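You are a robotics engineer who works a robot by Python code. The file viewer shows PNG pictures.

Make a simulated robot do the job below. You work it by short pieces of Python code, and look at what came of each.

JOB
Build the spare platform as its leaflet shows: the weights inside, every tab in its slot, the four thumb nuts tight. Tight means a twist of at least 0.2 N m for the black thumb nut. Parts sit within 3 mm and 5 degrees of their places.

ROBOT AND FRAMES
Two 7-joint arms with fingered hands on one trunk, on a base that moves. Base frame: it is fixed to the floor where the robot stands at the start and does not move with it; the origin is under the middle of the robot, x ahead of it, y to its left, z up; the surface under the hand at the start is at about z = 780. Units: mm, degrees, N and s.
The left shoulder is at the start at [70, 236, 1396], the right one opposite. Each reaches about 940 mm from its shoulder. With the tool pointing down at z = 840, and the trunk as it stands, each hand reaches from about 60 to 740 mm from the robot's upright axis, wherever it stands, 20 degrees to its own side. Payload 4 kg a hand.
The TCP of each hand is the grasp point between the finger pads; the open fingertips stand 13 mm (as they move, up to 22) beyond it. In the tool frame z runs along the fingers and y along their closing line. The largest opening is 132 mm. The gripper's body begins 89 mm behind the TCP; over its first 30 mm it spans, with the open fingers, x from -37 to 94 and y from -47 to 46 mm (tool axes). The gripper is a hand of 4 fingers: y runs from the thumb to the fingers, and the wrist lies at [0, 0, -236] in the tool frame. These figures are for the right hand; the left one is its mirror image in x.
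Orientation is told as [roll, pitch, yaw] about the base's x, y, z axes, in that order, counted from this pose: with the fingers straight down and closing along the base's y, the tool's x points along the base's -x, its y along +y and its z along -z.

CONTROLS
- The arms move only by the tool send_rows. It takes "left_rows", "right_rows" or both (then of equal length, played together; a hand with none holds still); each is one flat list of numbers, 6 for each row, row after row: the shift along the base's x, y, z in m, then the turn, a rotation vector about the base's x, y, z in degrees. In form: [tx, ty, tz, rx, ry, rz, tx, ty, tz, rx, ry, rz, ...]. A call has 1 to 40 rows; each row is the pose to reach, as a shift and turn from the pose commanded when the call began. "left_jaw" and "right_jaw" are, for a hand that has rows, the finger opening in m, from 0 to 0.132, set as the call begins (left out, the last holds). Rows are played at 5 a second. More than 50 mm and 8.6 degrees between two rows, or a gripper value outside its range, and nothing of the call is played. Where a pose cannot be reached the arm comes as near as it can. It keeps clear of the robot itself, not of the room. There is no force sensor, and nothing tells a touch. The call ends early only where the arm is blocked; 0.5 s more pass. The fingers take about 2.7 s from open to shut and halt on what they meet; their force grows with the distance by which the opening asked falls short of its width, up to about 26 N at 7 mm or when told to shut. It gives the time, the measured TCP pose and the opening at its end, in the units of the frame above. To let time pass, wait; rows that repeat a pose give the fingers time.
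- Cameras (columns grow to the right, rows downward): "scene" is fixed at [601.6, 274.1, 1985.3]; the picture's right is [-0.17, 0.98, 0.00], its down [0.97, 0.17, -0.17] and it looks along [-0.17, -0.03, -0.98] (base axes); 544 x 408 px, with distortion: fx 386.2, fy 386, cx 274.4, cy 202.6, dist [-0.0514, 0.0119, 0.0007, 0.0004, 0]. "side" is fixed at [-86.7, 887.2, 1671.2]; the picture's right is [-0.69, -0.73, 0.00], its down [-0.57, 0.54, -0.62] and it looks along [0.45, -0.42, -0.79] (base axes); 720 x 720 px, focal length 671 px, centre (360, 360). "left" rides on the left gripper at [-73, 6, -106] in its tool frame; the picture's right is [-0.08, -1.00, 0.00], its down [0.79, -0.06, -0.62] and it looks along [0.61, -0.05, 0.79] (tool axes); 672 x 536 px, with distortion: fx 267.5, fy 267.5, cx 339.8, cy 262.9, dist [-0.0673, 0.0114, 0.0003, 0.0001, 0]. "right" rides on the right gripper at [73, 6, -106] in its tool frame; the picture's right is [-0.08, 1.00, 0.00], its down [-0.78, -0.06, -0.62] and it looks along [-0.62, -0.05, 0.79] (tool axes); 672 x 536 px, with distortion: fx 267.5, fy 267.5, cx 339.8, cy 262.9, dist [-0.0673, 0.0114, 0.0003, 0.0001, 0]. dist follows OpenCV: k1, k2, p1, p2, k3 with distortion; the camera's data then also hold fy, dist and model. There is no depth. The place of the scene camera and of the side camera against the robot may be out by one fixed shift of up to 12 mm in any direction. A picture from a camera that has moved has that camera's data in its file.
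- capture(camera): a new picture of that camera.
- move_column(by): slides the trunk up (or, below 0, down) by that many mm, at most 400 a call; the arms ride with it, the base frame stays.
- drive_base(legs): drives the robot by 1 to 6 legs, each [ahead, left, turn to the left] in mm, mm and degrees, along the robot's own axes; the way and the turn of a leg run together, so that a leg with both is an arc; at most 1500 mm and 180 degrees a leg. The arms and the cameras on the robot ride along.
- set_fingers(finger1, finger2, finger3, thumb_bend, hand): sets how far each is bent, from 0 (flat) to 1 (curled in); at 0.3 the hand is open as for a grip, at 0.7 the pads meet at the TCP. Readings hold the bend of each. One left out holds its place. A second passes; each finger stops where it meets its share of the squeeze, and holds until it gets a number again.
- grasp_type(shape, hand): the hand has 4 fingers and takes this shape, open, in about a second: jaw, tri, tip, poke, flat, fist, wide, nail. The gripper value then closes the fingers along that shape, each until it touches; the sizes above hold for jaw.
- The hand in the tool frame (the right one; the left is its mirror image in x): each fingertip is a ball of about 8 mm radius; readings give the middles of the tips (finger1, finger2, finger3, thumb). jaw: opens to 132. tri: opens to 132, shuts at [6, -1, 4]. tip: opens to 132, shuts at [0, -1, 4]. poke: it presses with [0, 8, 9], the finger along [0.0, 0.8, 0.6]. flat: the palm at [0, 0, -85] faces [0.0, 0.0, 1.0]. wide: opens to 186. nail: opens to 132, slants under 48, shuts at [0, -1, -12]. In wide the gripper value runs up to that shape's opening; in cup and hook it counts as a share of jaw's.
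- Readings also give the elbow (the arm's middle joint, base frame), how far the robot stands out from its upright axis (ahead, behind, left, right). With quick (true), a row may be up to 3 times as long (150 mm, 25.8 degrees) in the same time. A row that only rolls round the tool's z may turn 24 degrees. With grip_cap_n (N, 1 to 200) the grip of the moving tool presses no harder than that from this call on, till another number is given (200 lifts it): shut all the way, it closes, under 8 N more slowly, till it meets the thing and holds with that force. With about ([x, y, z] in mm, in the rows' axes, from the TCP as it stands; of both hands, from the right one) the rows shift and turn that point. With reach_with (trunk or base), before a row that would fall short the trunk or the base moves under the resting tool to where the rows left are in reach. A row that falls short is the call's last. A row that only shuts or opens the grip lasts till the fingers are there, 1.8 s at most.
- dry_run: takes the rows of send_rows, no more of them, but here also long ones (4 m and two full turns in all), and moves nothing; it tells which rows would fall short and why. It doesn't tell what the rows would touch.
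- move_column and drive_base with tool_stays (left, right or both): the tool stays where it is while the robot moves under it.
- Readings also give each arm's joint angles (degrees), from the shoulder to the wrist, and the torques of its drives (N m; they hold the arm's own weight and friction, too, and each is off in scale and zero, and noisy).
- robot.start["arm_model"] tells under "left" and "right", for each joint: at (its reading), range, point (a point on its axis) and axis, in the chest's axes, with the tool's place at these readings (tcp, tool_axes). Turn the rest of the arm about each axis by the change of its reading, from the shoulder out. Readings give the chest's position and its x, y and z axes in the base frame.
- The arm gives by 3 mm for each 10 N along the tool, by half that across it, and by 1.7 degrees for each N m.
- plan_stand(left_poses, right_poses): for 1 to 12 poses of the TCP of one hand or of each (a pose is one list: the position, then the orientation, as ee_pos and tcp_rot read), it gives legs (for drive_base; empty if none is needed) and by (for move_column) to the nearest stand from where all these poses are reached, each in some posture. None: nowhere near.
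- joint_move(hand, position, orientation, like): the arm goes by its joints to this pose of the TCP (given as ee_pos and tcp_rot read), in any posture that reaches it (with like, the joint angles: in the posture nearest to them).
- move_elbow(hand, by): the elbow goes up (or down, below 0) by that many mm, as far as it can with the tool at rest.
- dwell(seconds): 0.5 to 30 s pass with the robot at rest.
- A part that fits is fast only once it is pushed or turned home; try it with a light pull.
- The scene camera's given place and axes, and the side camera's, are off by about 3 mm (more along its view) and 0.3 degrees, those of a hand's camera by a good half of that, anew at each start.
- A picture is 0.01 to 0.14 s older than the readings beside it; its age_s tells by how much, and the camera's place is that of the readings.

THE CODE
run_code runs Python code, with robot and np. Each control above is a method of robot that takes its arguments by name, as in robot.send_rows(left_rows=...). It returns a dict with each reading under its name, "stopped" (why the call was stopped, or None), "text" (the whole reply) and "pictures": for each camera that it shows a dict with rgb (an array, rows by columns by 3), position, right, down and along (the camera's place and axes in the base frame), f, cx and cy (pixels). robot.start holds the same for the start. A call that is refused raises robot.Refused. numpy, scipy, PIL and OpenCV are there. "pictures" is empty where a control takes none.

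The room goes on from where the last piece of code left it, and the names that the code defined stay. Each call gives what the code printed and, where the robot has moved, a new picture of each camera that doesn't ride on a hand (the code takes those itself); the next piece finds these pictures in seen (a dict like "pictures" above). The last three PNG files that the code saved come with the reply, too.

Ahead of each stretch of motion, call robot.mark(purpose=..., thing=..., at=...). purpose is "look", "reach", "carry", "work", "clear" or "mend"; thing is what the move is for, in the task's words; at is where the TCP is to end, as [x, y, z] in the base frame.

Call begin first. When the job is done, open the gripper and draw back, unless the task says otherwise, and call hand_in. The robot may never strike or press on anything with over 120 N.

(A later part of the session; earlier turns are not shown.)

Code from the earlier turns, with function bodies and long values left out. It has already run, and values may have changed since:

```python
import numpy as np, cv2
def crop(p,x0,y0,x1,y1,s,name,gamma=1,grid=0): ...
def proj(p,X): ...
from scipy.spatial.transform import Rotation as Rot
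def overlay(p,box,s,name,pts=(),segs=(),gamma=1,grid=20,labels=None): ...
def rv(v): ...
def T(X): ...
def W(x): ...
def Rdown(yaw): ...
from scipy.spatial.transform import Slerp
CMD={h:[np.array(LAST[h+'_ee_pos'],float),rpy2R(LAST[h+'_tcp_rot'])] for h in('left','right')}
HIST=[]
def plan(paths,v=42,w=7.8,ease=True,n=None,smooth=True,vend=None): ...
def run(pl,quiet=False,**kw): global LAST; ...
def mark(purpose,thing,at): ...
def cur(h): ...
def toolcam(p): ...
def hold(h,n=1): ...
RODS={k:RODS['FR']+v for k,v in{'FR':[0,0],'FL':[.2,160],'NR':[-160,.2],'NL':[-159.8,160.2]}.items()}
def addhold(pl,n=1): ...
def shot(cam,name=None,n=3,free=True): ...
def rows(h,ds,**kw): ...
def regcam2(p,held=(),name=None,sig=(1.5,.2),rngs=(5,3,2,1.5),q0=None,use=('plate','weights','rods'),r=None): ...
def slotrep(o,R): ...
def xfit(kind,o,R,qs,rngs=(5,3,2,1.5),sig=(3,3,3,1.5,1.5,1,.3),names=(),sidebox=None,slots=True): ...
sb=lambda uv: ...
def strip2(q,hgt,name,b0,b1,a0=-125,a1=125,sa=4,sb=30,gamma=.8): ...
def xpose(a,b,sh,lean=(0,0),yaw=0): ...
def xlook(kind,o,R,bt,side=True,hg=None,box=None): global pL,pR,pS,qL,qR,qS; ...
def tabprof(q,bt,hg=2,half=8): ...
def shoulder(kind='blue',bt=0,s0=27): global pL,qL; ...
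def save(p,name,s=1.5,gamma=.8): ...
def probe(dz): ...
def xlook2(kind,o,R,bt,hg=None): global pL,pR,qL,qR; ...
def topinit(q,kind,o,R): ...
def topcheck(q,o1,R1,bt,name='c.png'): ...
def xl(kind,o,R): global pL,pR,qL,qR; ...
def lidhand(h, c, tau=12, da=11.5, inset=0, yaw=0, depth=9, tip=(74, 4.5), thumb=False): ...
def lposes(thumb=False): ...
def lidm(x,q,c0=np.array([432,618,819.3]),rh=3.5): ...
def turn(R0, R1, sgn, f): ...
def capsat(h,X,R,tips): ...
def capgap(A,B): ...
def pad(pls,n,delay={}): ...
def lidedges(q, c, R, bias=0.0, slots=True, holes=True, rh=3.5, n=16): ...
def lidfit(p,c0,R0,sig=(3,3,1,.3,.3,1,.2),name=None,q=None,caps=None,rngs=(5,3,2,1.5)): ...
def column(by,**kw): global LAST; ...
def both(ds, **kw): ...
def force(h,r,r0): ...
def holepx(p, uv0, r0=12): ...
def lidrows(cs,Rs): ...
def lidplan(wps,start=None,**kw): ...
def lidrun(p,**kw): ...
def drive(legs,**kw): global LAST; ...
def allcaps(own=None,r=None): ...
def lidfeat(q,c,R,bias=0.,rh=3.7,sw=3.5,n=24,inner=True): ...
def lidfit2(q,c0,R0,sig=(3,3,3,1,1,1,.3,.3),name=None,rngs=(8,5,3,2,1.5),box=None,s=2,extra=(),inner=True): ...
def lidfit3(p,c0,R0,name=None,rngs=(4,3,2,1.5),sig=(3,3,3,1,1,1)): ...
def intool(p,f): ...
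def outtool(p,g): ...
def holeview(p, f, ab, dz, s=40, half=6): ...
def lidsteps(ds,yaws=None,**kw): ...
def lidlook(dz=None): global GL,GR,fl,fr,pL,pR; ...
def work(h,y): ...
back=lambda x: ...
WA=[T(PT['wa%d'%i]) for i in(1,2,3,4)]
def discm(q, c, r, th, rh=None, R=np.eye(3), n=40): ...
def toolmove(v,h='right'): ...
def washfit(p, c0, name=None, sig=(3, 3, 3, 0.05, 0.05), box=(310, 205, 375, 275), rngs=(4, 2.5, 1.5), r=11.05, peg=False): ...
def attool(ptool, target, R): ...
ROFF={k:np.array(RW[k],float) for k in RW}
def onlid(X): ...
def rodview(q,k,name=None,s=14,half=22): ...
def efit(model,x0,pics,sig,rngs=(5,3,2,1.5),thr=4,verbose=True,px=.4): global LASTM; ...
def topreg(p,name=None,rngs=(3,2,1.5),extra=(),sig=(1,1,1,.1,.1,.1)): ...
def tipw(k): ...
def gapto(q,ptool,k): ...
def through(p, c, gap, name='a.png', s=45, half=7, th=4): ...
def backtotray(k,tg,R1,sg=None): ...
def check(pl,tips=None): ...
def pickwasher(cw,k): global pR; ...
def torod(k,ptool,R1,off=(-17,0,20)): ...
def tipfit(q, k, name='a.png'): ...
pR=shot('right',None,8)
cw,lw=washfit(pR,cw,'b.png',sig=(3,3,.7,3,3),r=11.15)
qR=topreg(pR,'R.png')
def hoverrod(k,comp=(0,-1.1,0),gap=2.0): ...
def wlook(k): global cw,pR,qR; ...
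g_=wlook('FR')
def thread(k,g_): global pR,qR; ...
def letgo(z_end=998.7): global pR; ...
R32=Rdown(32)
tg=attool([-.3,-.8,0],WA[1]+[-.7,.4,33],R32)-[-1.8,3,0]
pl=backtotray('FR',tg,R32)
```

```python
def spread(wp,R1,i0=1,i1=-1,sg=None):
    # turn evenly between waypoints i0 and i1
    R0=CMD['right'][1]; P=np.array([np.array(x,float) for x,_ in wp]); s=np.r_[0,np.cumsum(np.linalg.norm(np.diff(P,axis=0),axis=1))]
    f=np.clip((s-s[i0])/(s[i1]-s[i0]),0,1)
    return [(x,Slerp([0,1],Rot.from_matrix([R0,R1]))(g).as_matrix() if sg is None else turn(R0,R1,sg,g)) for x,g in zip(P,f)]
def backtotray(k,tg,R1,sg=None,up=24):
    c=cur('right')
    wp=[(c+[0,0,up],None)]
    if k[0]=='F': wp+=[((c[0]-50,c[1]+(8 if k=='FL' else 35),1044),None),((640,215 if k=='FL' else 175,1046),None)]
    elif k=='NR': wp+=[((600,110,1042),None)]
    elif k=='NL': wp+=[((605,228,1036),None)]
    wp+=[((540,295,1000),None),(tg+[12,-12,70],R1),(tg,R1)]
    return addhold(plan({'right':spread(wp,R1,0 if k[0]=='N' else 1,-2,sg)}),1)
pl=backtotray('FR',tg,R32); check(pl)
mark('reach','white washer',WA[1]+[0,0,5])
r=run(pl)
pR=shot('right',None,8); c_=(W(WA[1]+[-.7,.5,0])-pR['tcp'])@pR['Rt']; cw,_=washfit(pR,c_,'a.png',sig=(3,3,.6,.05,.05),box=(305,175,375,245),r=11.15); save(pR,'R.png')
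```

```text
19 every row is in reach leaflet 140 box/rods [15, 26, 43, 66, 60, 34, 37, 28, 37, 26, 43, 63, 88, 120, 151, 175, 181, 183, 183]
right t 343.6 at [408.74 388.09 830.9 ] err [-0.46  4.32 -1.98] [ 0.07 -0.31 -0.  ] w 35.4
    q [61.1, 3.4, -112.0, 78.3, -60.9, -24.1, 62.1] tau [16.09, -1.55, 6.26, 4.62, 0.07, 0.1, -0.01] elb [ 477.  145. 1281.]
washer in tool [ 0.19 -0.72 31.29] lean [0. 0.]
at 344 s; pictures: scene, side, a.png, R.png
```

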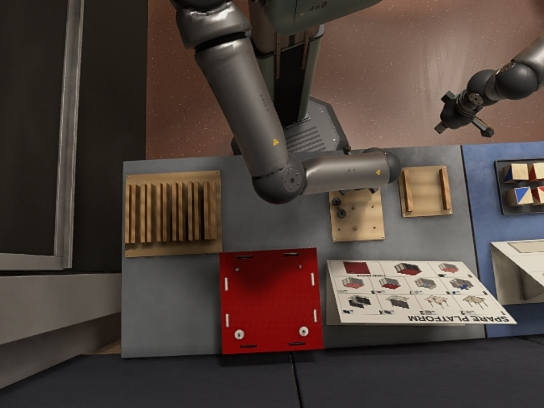

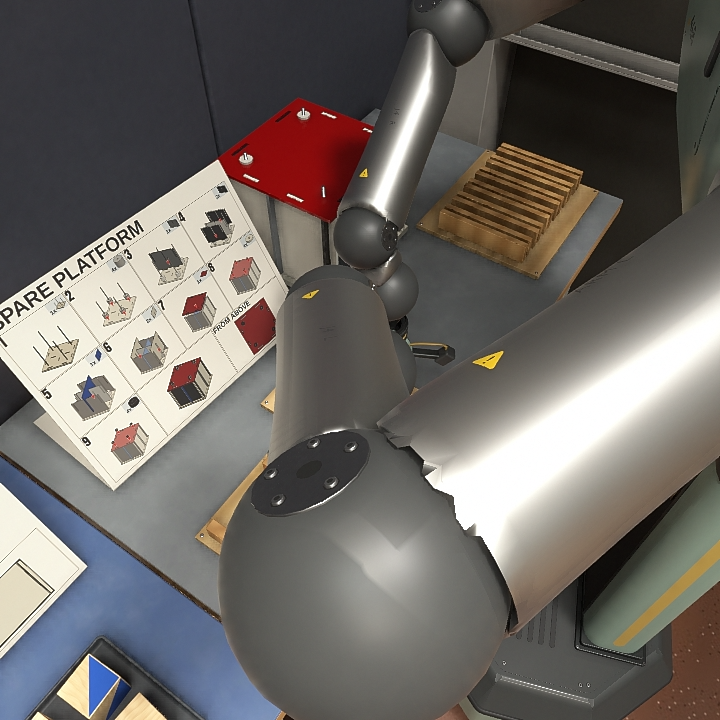

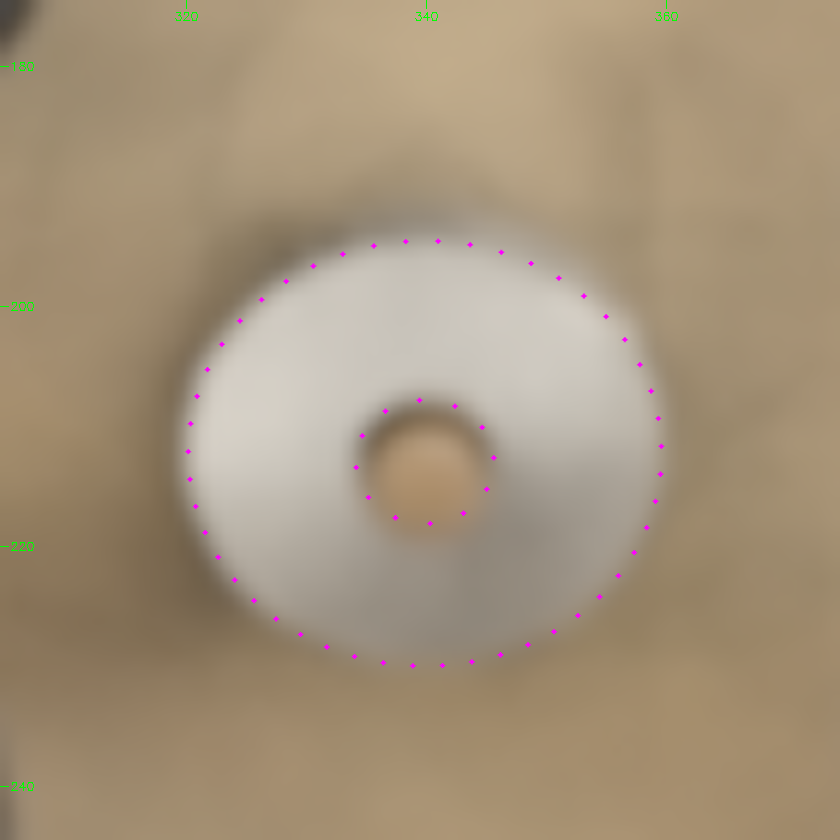

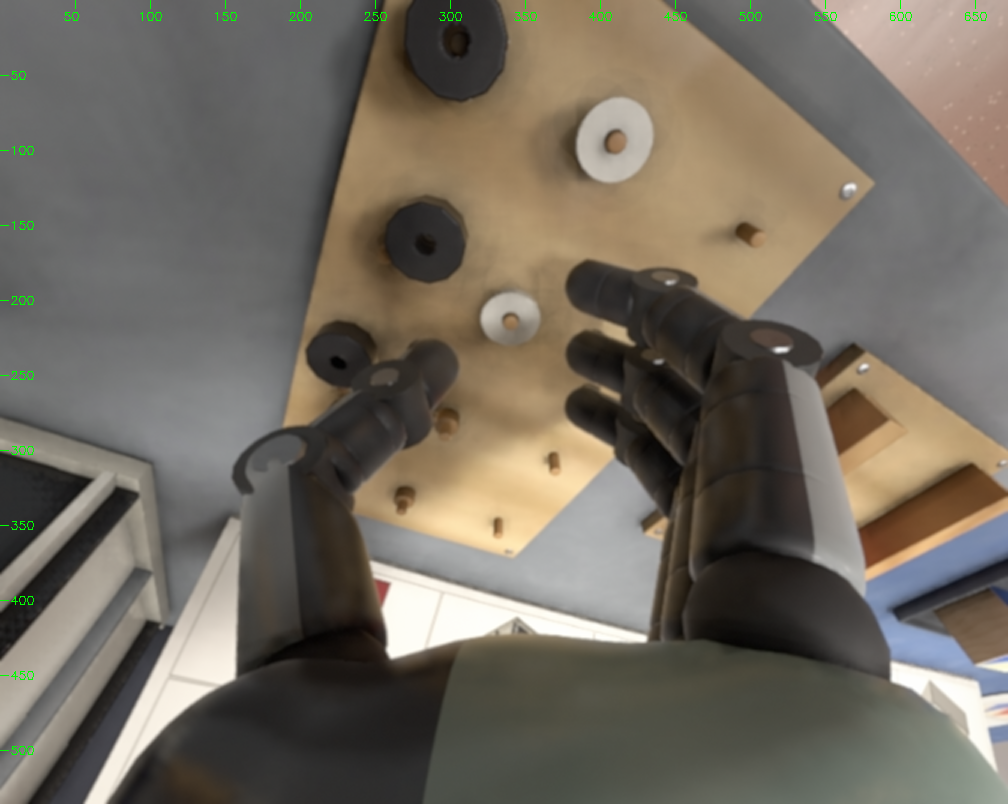

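```python
def pickwasher(cw,k):
    global pR
    zt=T(pR['tcp'])[2]-805.3; d=toolmove(np.r_[cw[:2]-[-.4,-.8],(zt+cw[2]-5.4)/2])
    r=rows('right',[d*[.6,.6,.2],d*[1,1,.5],d*[1,1,.78],d*[1,1,.94],d,d])
    pR=shot('right',None,6); c,_=washfit(pR,(0,-1,5.3),sig=(3,3,.6,.05,.05),r=11.15); e=(c-[-.4,-.8,0])*[1,1,0]
    if np.abs(e).max()>3: print('off',e); return None
    d=toolmove(np.where(np.abs(e)>1,e*.7,0))
    r=rows('right',[d,d,d,d],right_jaw=0.0,grip_cap_n=10)
    mark('carry','white washer',np.r_[RODS[k],998])
    r=rows('right',[(0,0,2),(0,0,6),(0,0,12),(0,0,20)]); print(r['right_fingertips'])
    pR=shot('right',None,8); c,l=washfit(pR,c,'b.png',sig=(3,3,.8,5,5),r=11.15); return c
cw=pickwasher(cw,'NR')
```

```text
right t 344.9 at [407.72 386.78 806.6 ] err [-0.93  3.25 -0.44] [ 0.07 -0.31 -0.  ] w 35.4
    q [58.7, 2.1, -113.3, 73.7, -57.9, -23.8, 58.9] tau [16.91, -1.67, 5.91, 4.78, 0.03, 0.03, 0.0] elb [ 470.  150. 1266.]
washer in tool [-0.42 -1.54  5.88] lean [-0.  0.]
right t 347.0 at [407.84 386.86 806.  ] err [-0.81  3.32 -1.04] [ 0.07 -0.31 -0.  ] w 11.7
    q [58.7, 2.1, -113.3, 73.5, -57.8, -23.7, 58.8] tau [16.47, -2.01, 5.85, 4.65, 0.23, 0.12, 0.02] elb [ 470.  150. 1266.]
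right t 348.3 at [409.31 386.52 826.8 ] err [ 0.65  2.99 -0.24] [ 0.07 -0.31 -0.1 ] w 2.3
    q [60.4, 3.4, -111.7, 77.6, -60.6, -24.4, 61.3] tau [16.35, -2.19, 6.3, 4.21, -0.1, 0.14, -0.05] elb [ 480.  145. 1275.]
[[23.0, 3.1, 5.3], [0.1, 9.8, 5.4], [-23.1, 2.6, 5.1], [-0.2, -11.7, 2.9]]
washer in tool [-1.   -1.09  5.41] lean [ -3.2 -12.6]
at 348 s; pictures: scene, side, b.png
```

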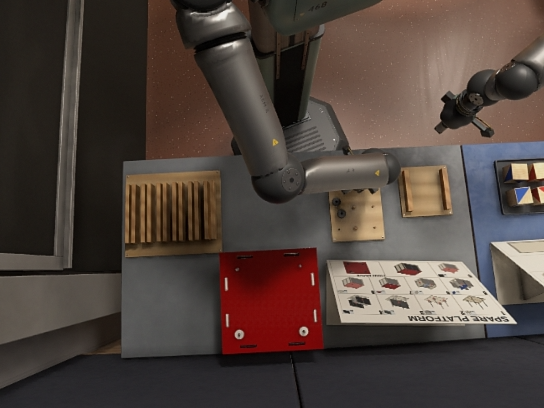

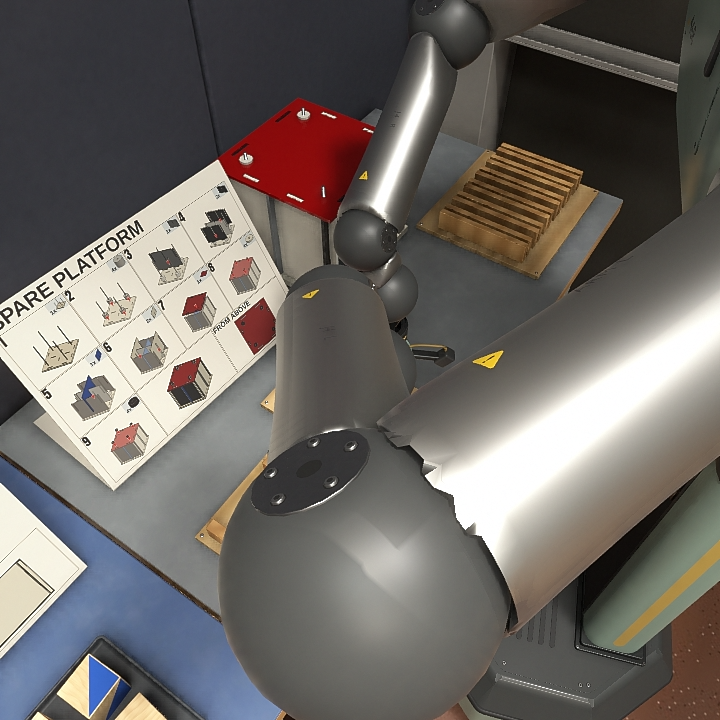

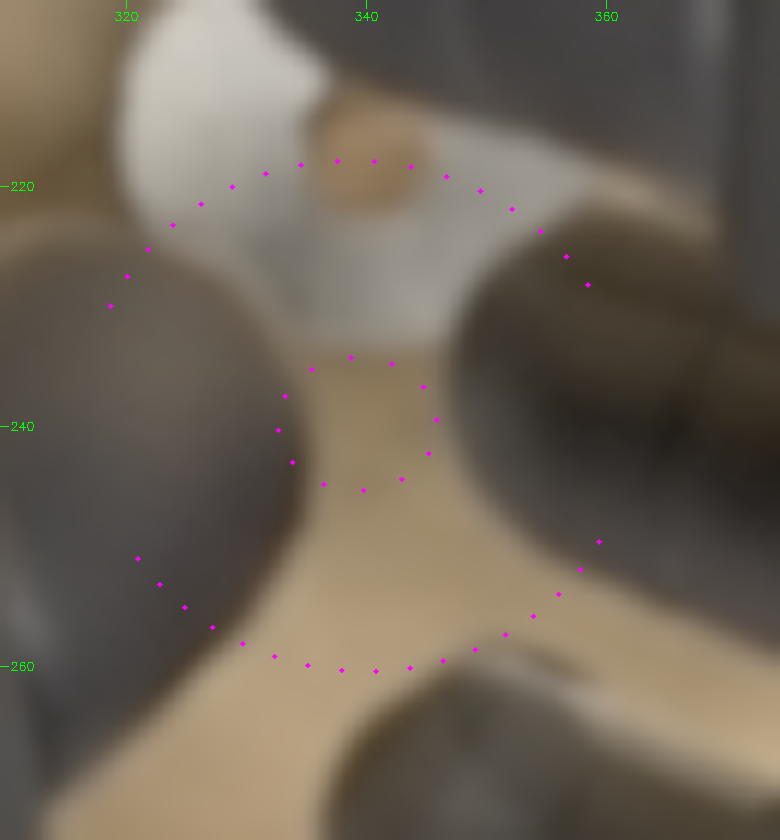

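```python
mark('mend','white washer',WA[1]+[0,0,4.5])
r=rows('right',[(0,0,-1),(0,0,-3),(0,0,-7),(0,0,-12),(0,0,-17),(0,0,-20),(0,0,-22.6),(0,0,-22.6)],right_jaw=0.034); print(r['right_fingertips'])
pR=shot('right',None,6); c,_=washfit(pR,(0,-1,4),'a.png',sig=(3,3,.6,.05,.05),r=11.15)
```

```text
right t 350.1 at [407.79 386.15 804.3 ] err [-0.87  2.62 -0.14] [ 0.07 -0.31 -0.  ] w 34.3
    q [58.3, 2.3, -113.0, 73.1, -57.7, -24.0, 58.1] tau [15.98, -1.57, 5.59, 4.46, 0.12, -0.01, 0.0] elb [ 467.  149. 1266.]
[[23.1, 25.3, 4.6], [0.3, 23.8, 4.3], [-23.4, 24.6, 5.0], [-0.5, -26.2, 4.1]]
washer in tool [-0.56 -0.58  4.3 ] lean [-0.  0.]
at 350 s; pictures: scene, side, a.png
```

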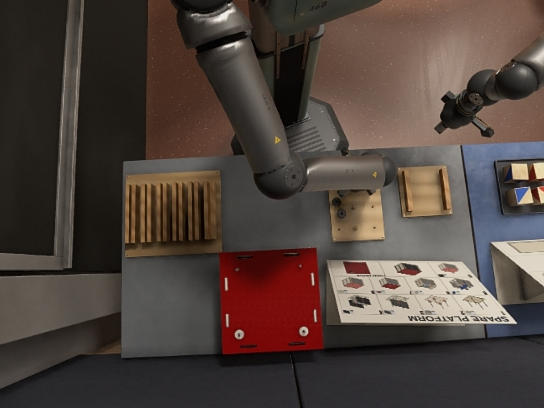

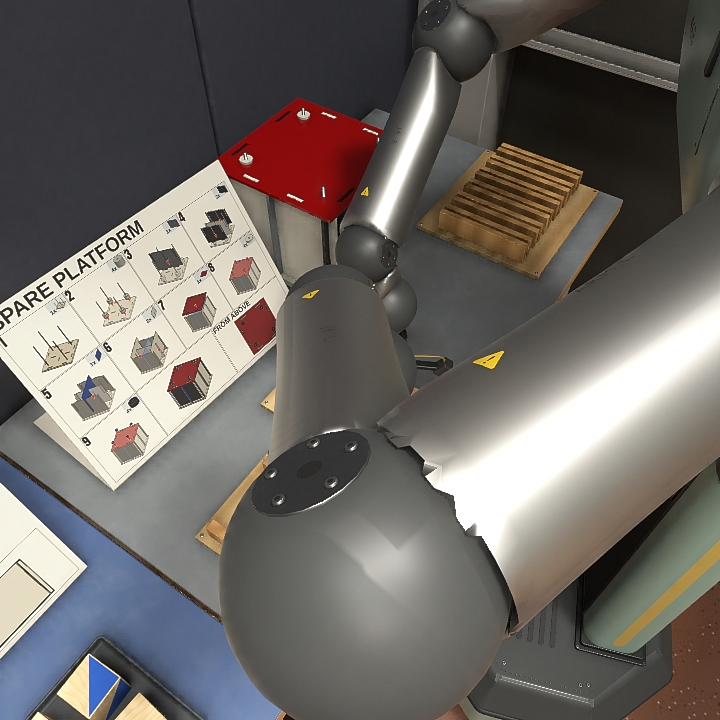

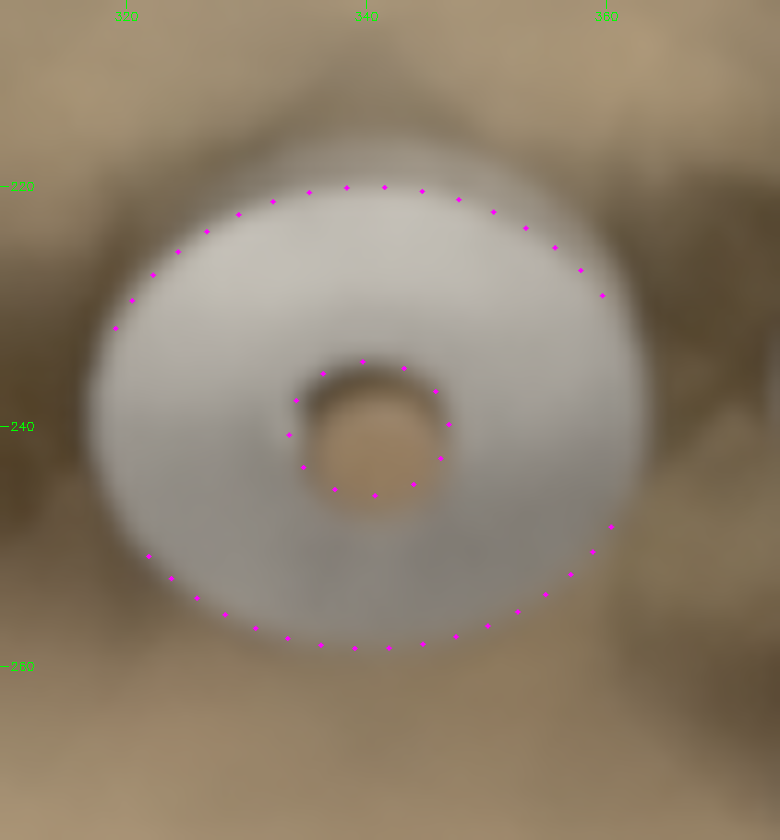

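```python
import inspect
pR=shot('right',None,6); c,_=washfit(pR,(-.5,-.6,4.3),'b.png',sig=(3,3,.6,.05,.05),r=11.15)
print(T(pR['tcp']),cur('right'))
```

```text
washer in tool [-0.66 -0.61  4.48] lean [-0.  0.]
[408.69 386.45 804.62] [408.65 383.53 804.44]
at 350 s; pictures: b.png
```

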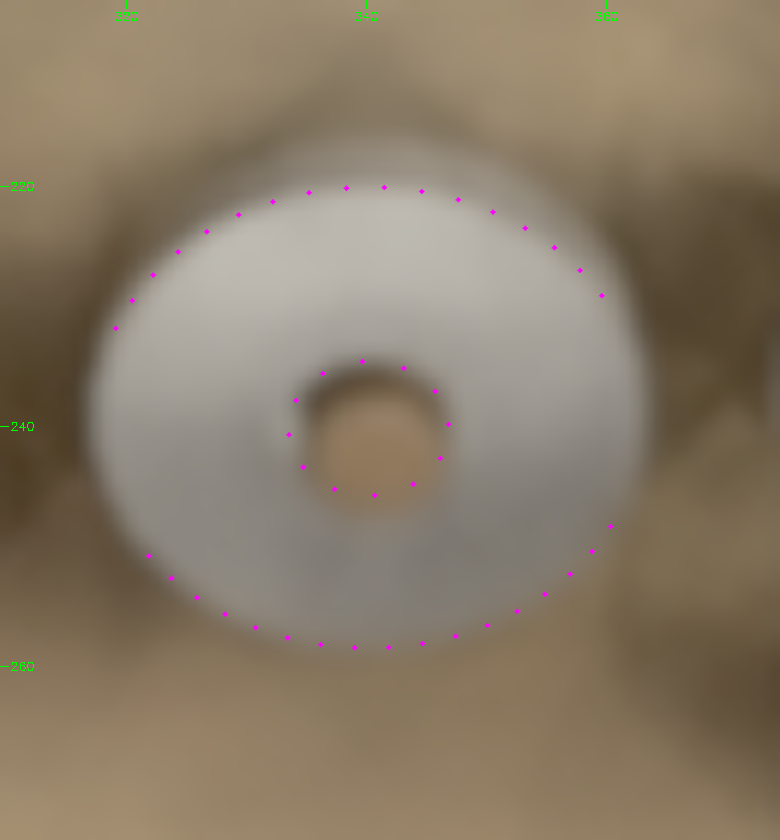

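```python
d=np.array([0,0,-1.3])
r=rows('right',[d]*4,right_jaw=0.0,grip_cap_n=10)
print(r['right_fingertips'])
pR=shot('right',None,6); c,_=washfit(pR,c,'a.png',sig=(3,3,.8,3,3),r=11.15)
mark('carry','white washer',np.r_[RODS['NR'],998])
r=rows('right',[(0,0,2),(0,0,6),(0,0,12),(0,0,20)]); print(r['right_fingertips'])
pR=shot('right','c.png',8); cw,l=washfit(pR,c,'b.png',sig=(3,3,.8,5,5),r=11.15)
```

```text
right t 351.4 at [409.93 384.74 804.4 ] err [1.27 1.21 1.26] [-0.23 -0.38 -0.  ] w 16.1
    q [58.3, 2.2, -112.9, 72.8, -57.9, -24.0, 58.1] tau [15.24, -1.93, 5.66, 4.79, 0.62, 0.23, 0.02] elb [ 465.  148. 1266.]
[[23.0, 13.2, 5.2], [-0.4, 17.9, 4.9], [-22.7, 13.3, 4.9], [-0.8, -18.3, 4.0]]
washer in tool [0.41 0.63 4.29] lean [-0.   0.1]
right t 352.7 at [408.72 387.99 822.8 ] err [ 0.06  4.46 -0.34] [-0.06 -0.28  0.1 ] w 9.3
    q [59.8, 3.4, -111.5, 76.9, -60.4, -24.8, 60.5] tau [16.57, -2.05, 6.16, 4.7, -0.1, 0.13, 0.01] elb [ 472.  145. 1271.]
[[22.6, 2.3, 4.1], [0.3, 19.2, 5.9], [-23.5, 1.8, 3.9], [-0.3, -14.6, 1.9]]
washer in tool [0.62 2.59 4.39] lean [ 7.5 -5.6]
at 353 s; pictures: scene, side, a.png, b.png
```

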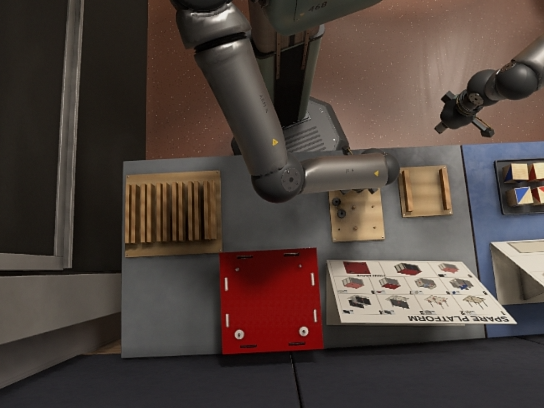

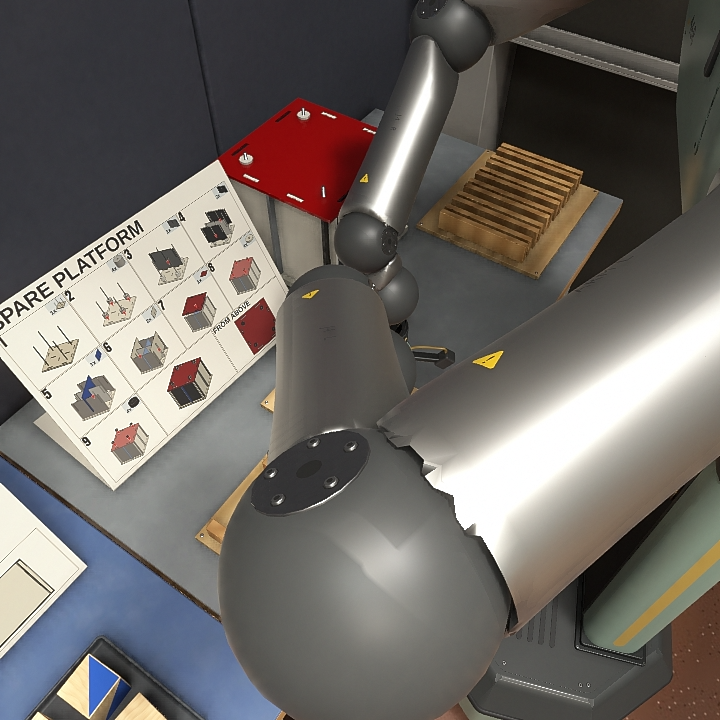

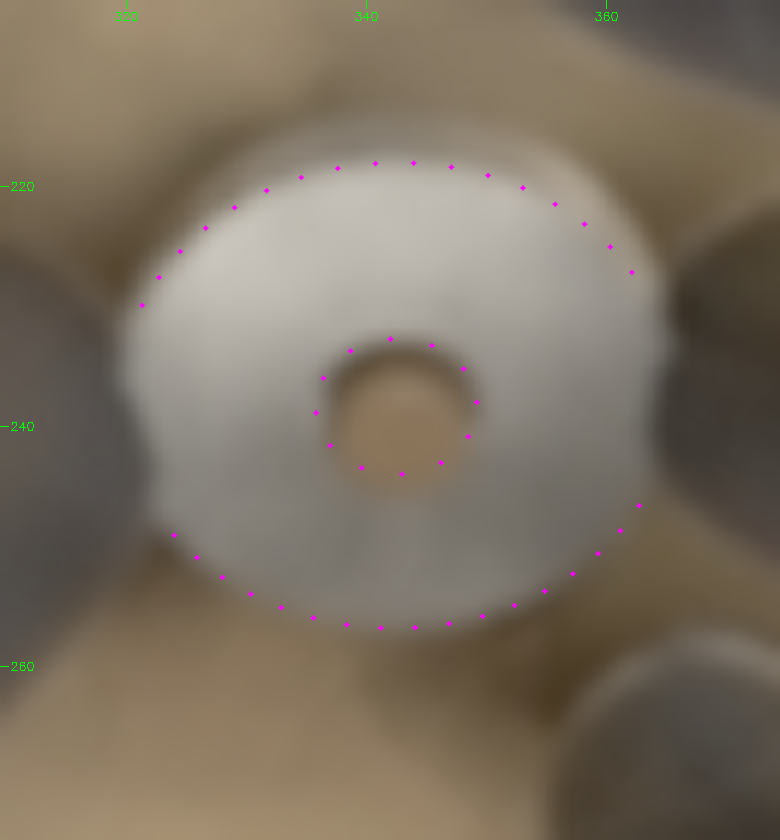

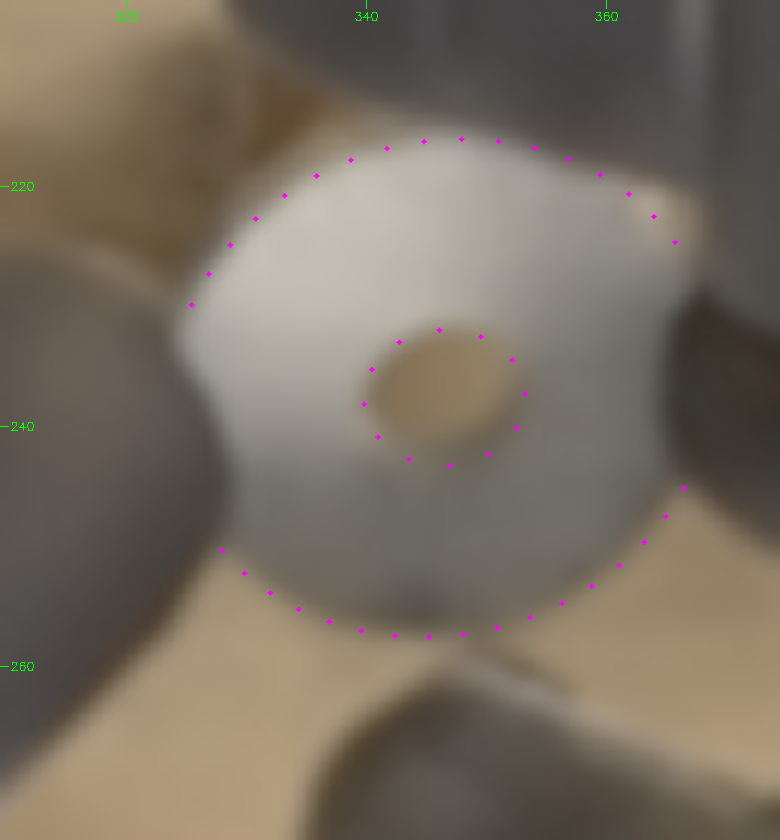

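```python
pR=shot('right',None,10); cw,l=washfit(pR,cw,'b.png',sig=(3,3,1.5,10,10),r=11.15)
crop(pR,260,150,430,310,5,'a.png',.7,20)
for r_,_ in HIST[-40:]:
    if 'right_fingertips' in r_: print(r_['time'],r_['right_fingertips'],r_['right_gripper_width'])
```

```text
washer in tool [0.63 2.63 4.42] lean [ 8.1 -5.9]
272.0 [[22.5, 10.6, 5.1], [-0.2, 11.9, 5.0], [-23.7, 10.9, 5.1], [0.1, -13.7, 4.3]] 5.5
276.2 [[23.4, 73.9, 5.5], [0.0, 74.3, 4.4], [-22.8, 74.4, 4.5], [0.1, 25.0, -42.1]] 56.8
277.8 [[23.4, 73.9, 5.5], [0.0, 74.3, 4.4], [-22.8, 74.4, 4.5], [0.1, 25.0, -42.1]] 56.8
279.3 [[23.4, 73.9, 5.5], [-0.2, 74.4, 6.7], [-22.8, 74.4, 4.5], [0.1, 25.0, -42.1]] 56.3
281.2 [[22.8, 78.3, 3.9], [0.0, 76.7, 2.8], [-23.3, 77.6, 2.9], [-0.1, 26.3, -42.1]] 58.5
283.9 [[22.8, 76.8, 4.2], [0.0, 76.7, 2.8], [-23.3, 77.6, 2.9], [-0.1, 26.3, -42.1]] 58.5
285.9 [[22.8, 76.8, 4.2], [0.0, 76.7, 2.8], [-23.3, 77.6, 2.9], [-0.1, 26.3, -42.1]] 58.5
289.9 [[22.8, 76.6, 4.7], [0.2, 74.8, 3.0], [-22.8, 76.1, 4.3], [-0.1, 26.3, -42.1]] 57.9
290.9 [[22.8, 76.6, 4.7], [0.2, 74.8, 3.0], [-22.8, 76.1, 4.3], [-0.1, 26.3, -42.1]] 57.9
292.5 [[22.8, 76.6, 4.7], [0.2, 74.8, 3.0], [-22.8, 76.1, 4.3], [-0.1, 26.3, -42.1]] 57.9
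294.4 [[23.1, 75.3, 5.4], [0.2, 74.8, 3.0], [-22.8, 76.1, 4.3], [-0.1, 26.3, -42.1]] 57.9
299.6 [[22.1, 68.0, 9.0], [-0.4, 71.9, 5.4], [-23.1, 66.8, 7.2], [-0.2, 27.0, -29.7]] 45.2
301.6 [[22.1, 68.0, 9.0], [-0.4, 71.9, 5.4], [-23.1, 66.8, 7.2], [-0.2, 27.0, -29.7]] 45.2
304.4 [[22.2, 24.7, 4.1], [0.2, 26.4, 4.9], [-22.4, 25.2, 5.4], [-0.1, -28.2, 3.3]] 34.9
305.7 [[22.2, 24.7, 4.1], [0.3, 25.9, 4.8], [-22.4, 25.2, 5.4], [-0.1, -28.2, 3.3]] 35.1
307.0 [[22.9, 11.9, 4.5], [-0.3, 17.7, 4.5], [-23.0, 12.0, 5.4], [-0.1, -21.8, 2.5]] 18.1
308.3 [[22.9, 5.3, 3.8], [-0.3, 17.7, 4.5], [-21.8, 3.7, 3.7], [-0.4, -19.0, 3.1]] 11.6
311.8 [[23.1, 1.7, 4.0], [0.1, 16.6, 5.5], [-23.5, 3.3, 3.9], [-0.2, -18.3, 2.9]] 9.4
313.9 [[23.1, 1.7, 4.0], [0.1, 16.6, 5.5], [-23.5, 3.3, 3.9], [-0.2, -18.3, 2.9]] 9.4
314.7 [[23.1, 1.7, 4.0], [0.1, 16.6, 5.5], [-23.5, 3.3, 3.9], [-0.2, -18.3, 2.9]] 9.4
316.1 [[23.1, 1.7, 4.0], [0.1, 16.6, 5.5], [-23.5, 3.3, 3.9], [-0.2, -18.3, 2.9]] 9.4
317.2 [[23.1, 1.7, 4.0], [0.5, 16.1, 5.3], [-23.9, 2.4, 4.7], [0.5, -19.4, 4.5]] 9.2
320.1 [[22.4, 25.0, 5.4], [-0.4, 23.6, 5.1], [-23.3, 25.0, 5.3], [0.4, -26.1, 2.7]] 33.6
324.4 [[22.8, 26.0, 6.1], [0.1, 24.8, 5.1], [-23.3, 25.0, 5.3], [0.4, -26.1, 2.7]] 34.5
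325.7 [[22.8, 25.6, 4.9], [0.1, 24.8, 5.1], [-23.3, 25.0, 5.3], [0.4, -26.1, 2.7]] 34.4
327.0 [[22.4, 13.0, 5.7], [-0.1, 19.8, 4.8], [-23.0, 12.7, 4.9], [0.3, -19.4, 3.9]] 15.6
328.4 [[23.6, 4.2, 4.2], [0.2, 17.3, 5.5], [-22.8, 5.6, 4.2], [-0.5, -16.5, 2.5]] 11.3
332.5 [[22.5, 2.1, 4.2], [0.2, 17.3, 5.5], [-23.0, 4.4, 4.2], [0.4, -17.1, 4.8]] 8.3
334.6 [[22.5, 2.1, 4.2], [0.2, 17.3, 5.5], [-23.0, 4.4, 4.2], [0.4, -17.1, 4.8]] 8.3
335.3 [[22.5, 2.1, 4.2], [0.2, 17.3, 5.5], [-23.0, 4.4, 4.2], [0.4, -17.1, 4.8]] 8.3
336.7 [[22.5, 2.1, 4.2], [0.2, 18.4, 5.6], [-23.0, 4.4, 4.2], [0.4, -17.1, 4.8]] 8.3
337.4 [[22.5, 2.1, 4.2], [0.2, 18.4, 5.6], [-23.0, 4.4, 4.2], [0.4, -17.1, 4.8]] 8.3
339.0 [[23.0, 25.2, 4.6], [-0.1, 26.8, 4.7], [-23.6, 24.1, 5.4], [0.4, -27.2, 3.1]] 35.5
343.6 [[23.0, 25.2, 4.6], [-0.3, 24.6, 5.2], [-22.7, 25.1, 4.5], [0.4, -27.2, 3.1]] 35.4
344.9 [[23.0, 25.2, 4.6], [-0.3, 24.6, 5.2], [-22.7, 25.1, 4.5], [0.4, -27.2, 3.1]] 35.4
347.0 [[22.5, 4.6, 4.5], [-0.1, 15.2, 4.8], [-23.2, 4.3, 4.7], [0.1, -18.6, 3.5]] 11.7
348.3 [[23.0, 3.1, 5.3], [0.1, 9.8, 5.4], [-23.1, 2.6, 5.1], [-0.2, -11.7, 2.9]] 2.3
350.1 [[23.1, 25.3, 4.6], [0.3, 23.8, 4.3], [-23.4, 24.6, 5.0], [-0.5, -26.2, 4.1]] 34.3
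351.4 [[23.0, 13.2, 5.2], [-0.4, 17.9, 4.9], [-22.7, 13.3, 4.9], [-0.8, -18.3, 4.0]] 16.1
352.7 [[22.6, 2.3, 4.1], [0.3, 19.2, 5.9], [-23.5, 1.8, 3.9], [-0.3, -14.6, 1.9]] 9.3
at 353 s; pictures: b.png, a.png
```

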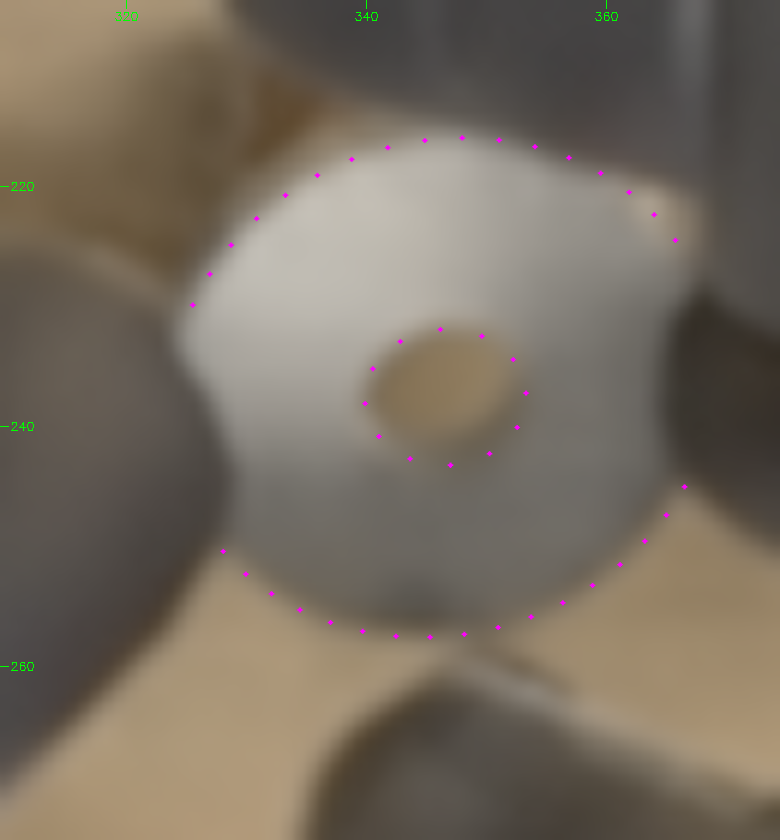

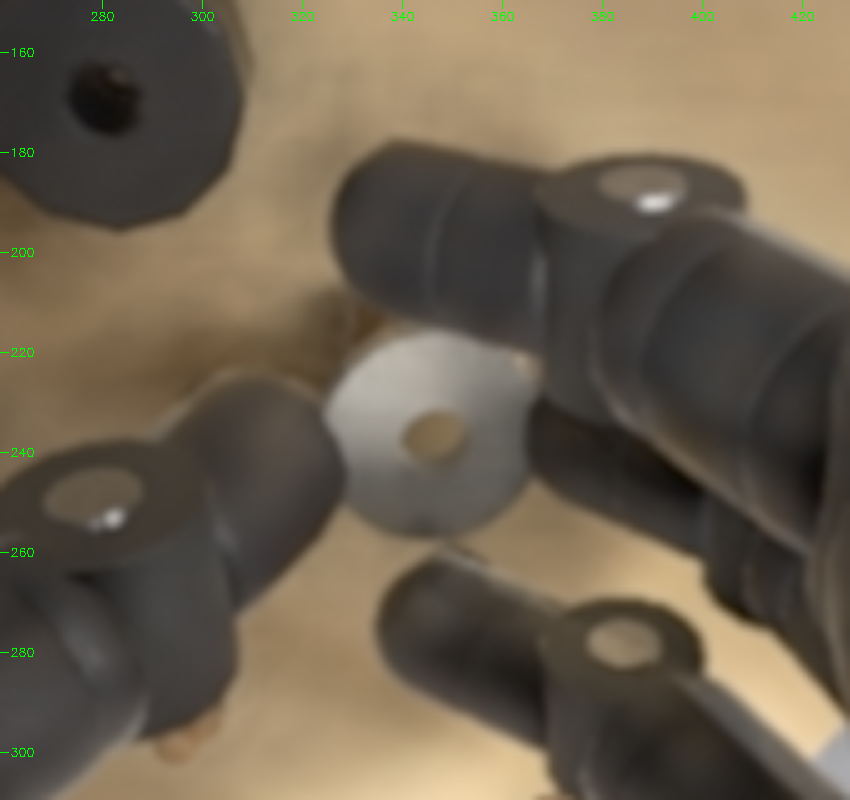

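```python
def ringsil(q,c,R,ro,ri,th,n=48):
    # silhouette points of a ring part (top middle c, axes R, +z away from the top): outer and see-through
    cam=R.T@(q['position']-c); a=np.radians(np.linspace(0,360,n,endpoint=False)); u=np.c_[np.cos(a),np.sin(a),0*a]; t=np.c_[-np.sin(a),np.cos(a),0*a]
    near=(u@cam>ro)
    Xo=ro*u+np.outer(near*th,[0,0,1]); Xi=ri*u+np.outer((u@cam<ri)*th,[0,0,1])
    return c+Xo@R.T,c+Xi@R.T,t@R.T,np.degrees(a)
q=toolcam(pR)
best=[]
for ry0 in(-25,-15,-5,5):
  for rx0 in (0,10):
    def m(x,q_):
        R=rv([x[3],x[4],0]); Xo,Xi,Tn,a=ringsil(q,x[:3],R,11.0,3.25,4)
        ok=((a>115)&(a<245))|((a>295)&(a<345))
        return np.vstack([Xo[ok],Xi[::2]]),np.vstack([Tn[ok],Tn[::2]])
    x=efit(m,[.6,2.6,4.4,rx0,ry0],[q],(3,3,2,20,20),rngs=(3,2,1.5),thr=3,verbose=False)
    e,n,okk,w=LASTM[0]; res=np.abs(((proj(q,m(x,q)[0])-e)*n).sum(1))[okk]
    print(ry0,rx0,np.round(x,2),okk.sum(),np.round(res.mean(),2)); best.append((res.mean(),x))
x=min(best,key=lambda t:t[0])[1]
overlay(pR,(310,205,375,275),12,'b.png',pts=proj(q,m(x,q)[0]),gamma=.6);
```

```text
-25 0 [ -1.07   2.53   6.93   7.37 -10.42] 43 0.27
-25 10 [ -1.06   2.53   6.93   7.45 -10.43] 43 0.27
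-15 0 [ -1.03   2.53   6.88   7.37 -10.32] 43 0.28
-15 10 [ -1.03   2.53   6.87   7.45 -10.33] 43 0.28
-5 0 [ -1.     2.53   6.82   7.37 -10.23] 43 0.28
-5 10 [ -0.99   2.54   6.82   7.45 -10.23] 43 0.28
5 0 [ -0.95   2.54   6.75   7.38 -10.11] 44 0.28
5 10 [ -0.96   2.54   6.76   7.45 -10.13] 43 0.28
at 353 s; pictures: b.png
```

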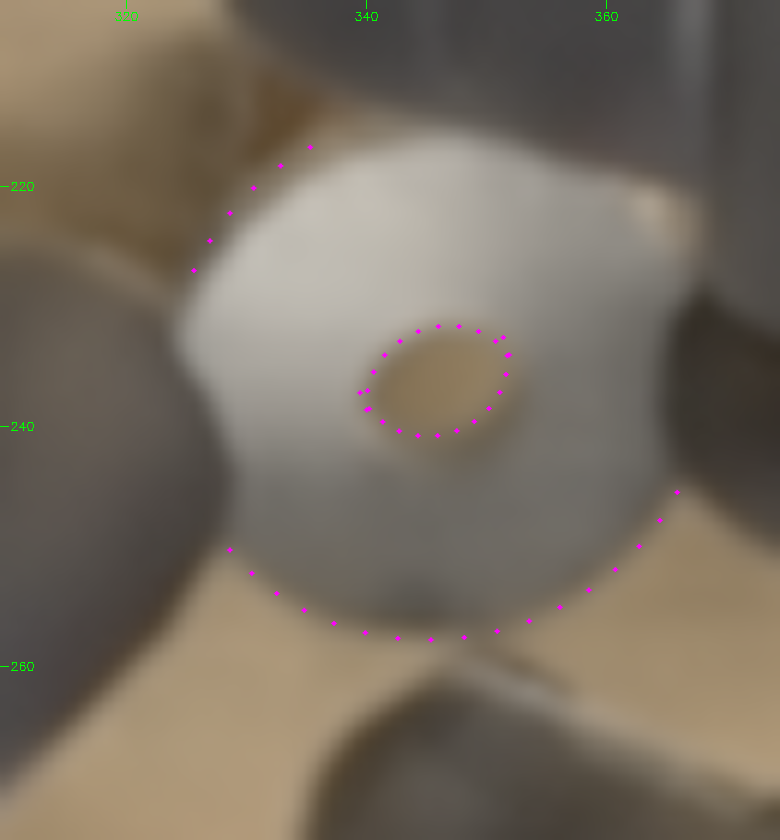

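```python
lw=np.array([8.,-7.]); Rw=rv([*lw,0]); R1=R32@Rw.T
pb=cw+Rw@[0,0,4]
pl=torod('NR',pb,R1,off=17*T(R32[:,1])+[0,0,20]); check(pl)
print(np.round([T(x) for x in pl['right'][0]]))
```

```text
16 every row is in reach leaflet 184 box/rods [182, 178, 164, 136, 108, 84, 70, 56, 47, 42, 40, 39, 35, 16, 12, 12]
[[ 409.  382.  838.]
 [ 411.  378.  868.]
 [ 417.  367.  905.]
 [ 433.  346.  934.]
 [ 454.  322.  957.]
 [ 476.  296.  976.]
 [ 498.  268.  992.]
 [ 518.  236. 1005.]
 [ 532.  201. 1016.]
 [ 545.  165. 1025.]
 [ 560.  130. 1032.]
 [ 580.   96. 1036.]
 [ 608.   69. 1034.]
 [ 629.   54. 1029.]
 [ 640.   47. 1027.]
 [ 640.   47. 1027.]]
at 353 s; pictures: scene, side
```

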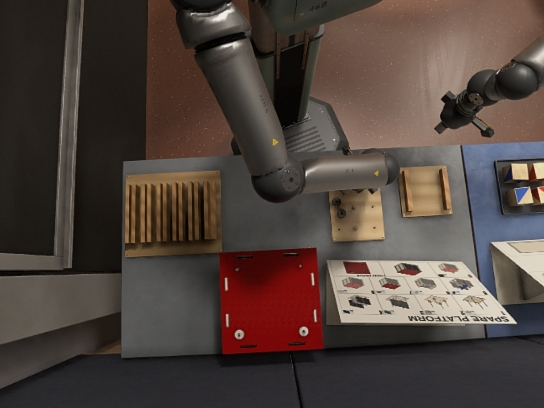

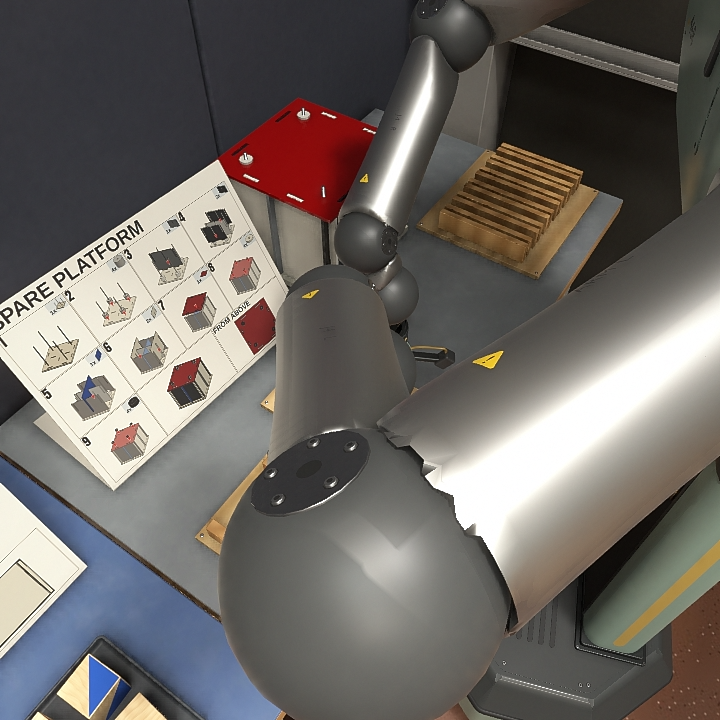

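```python
r=run(pl); print(r['right_fingertips'])
pR=shot('right',None,8); cw,lw=washfit(pR,cw,'b.png',sig=(3,3,.4,10,10),r=11.15); qR=topreg(pR,'c.png'); tipfit(qR,'NR')
```

```text
right t 356.8 at [ 639.94   50.27 1025.8 ] err [-0.15  3.2  -1.  ] [-0.24 -0.25 -0.05] w 6.3
    q [88.6, 55.9, -110.7, 88.7, -71.8, 9.2, 20.3] tau [17.07, 1.71, 7.44, 1.58, -0.3, 0.15, 0.02] elb [ 495. -145. 1446.]
[[23.1, -1.9, 1.5], [0.2, 18.0, 6.1], [-22.8, -1.6, 2.8], [0.3, -14.9, 2.7]]
washer in tool [-0.53  1.11  4.61] lean [-4.8  1.6]
reg [-1.58 -0.23  1.98  0.01 -0.02  0.05] n 42 med 0.23 tcp [ 638.1    50.45 1027.88]
rod NR [-81.84 -81.85]
at 357 s; pictures: scene, side, b.png, c.png, a.png
```

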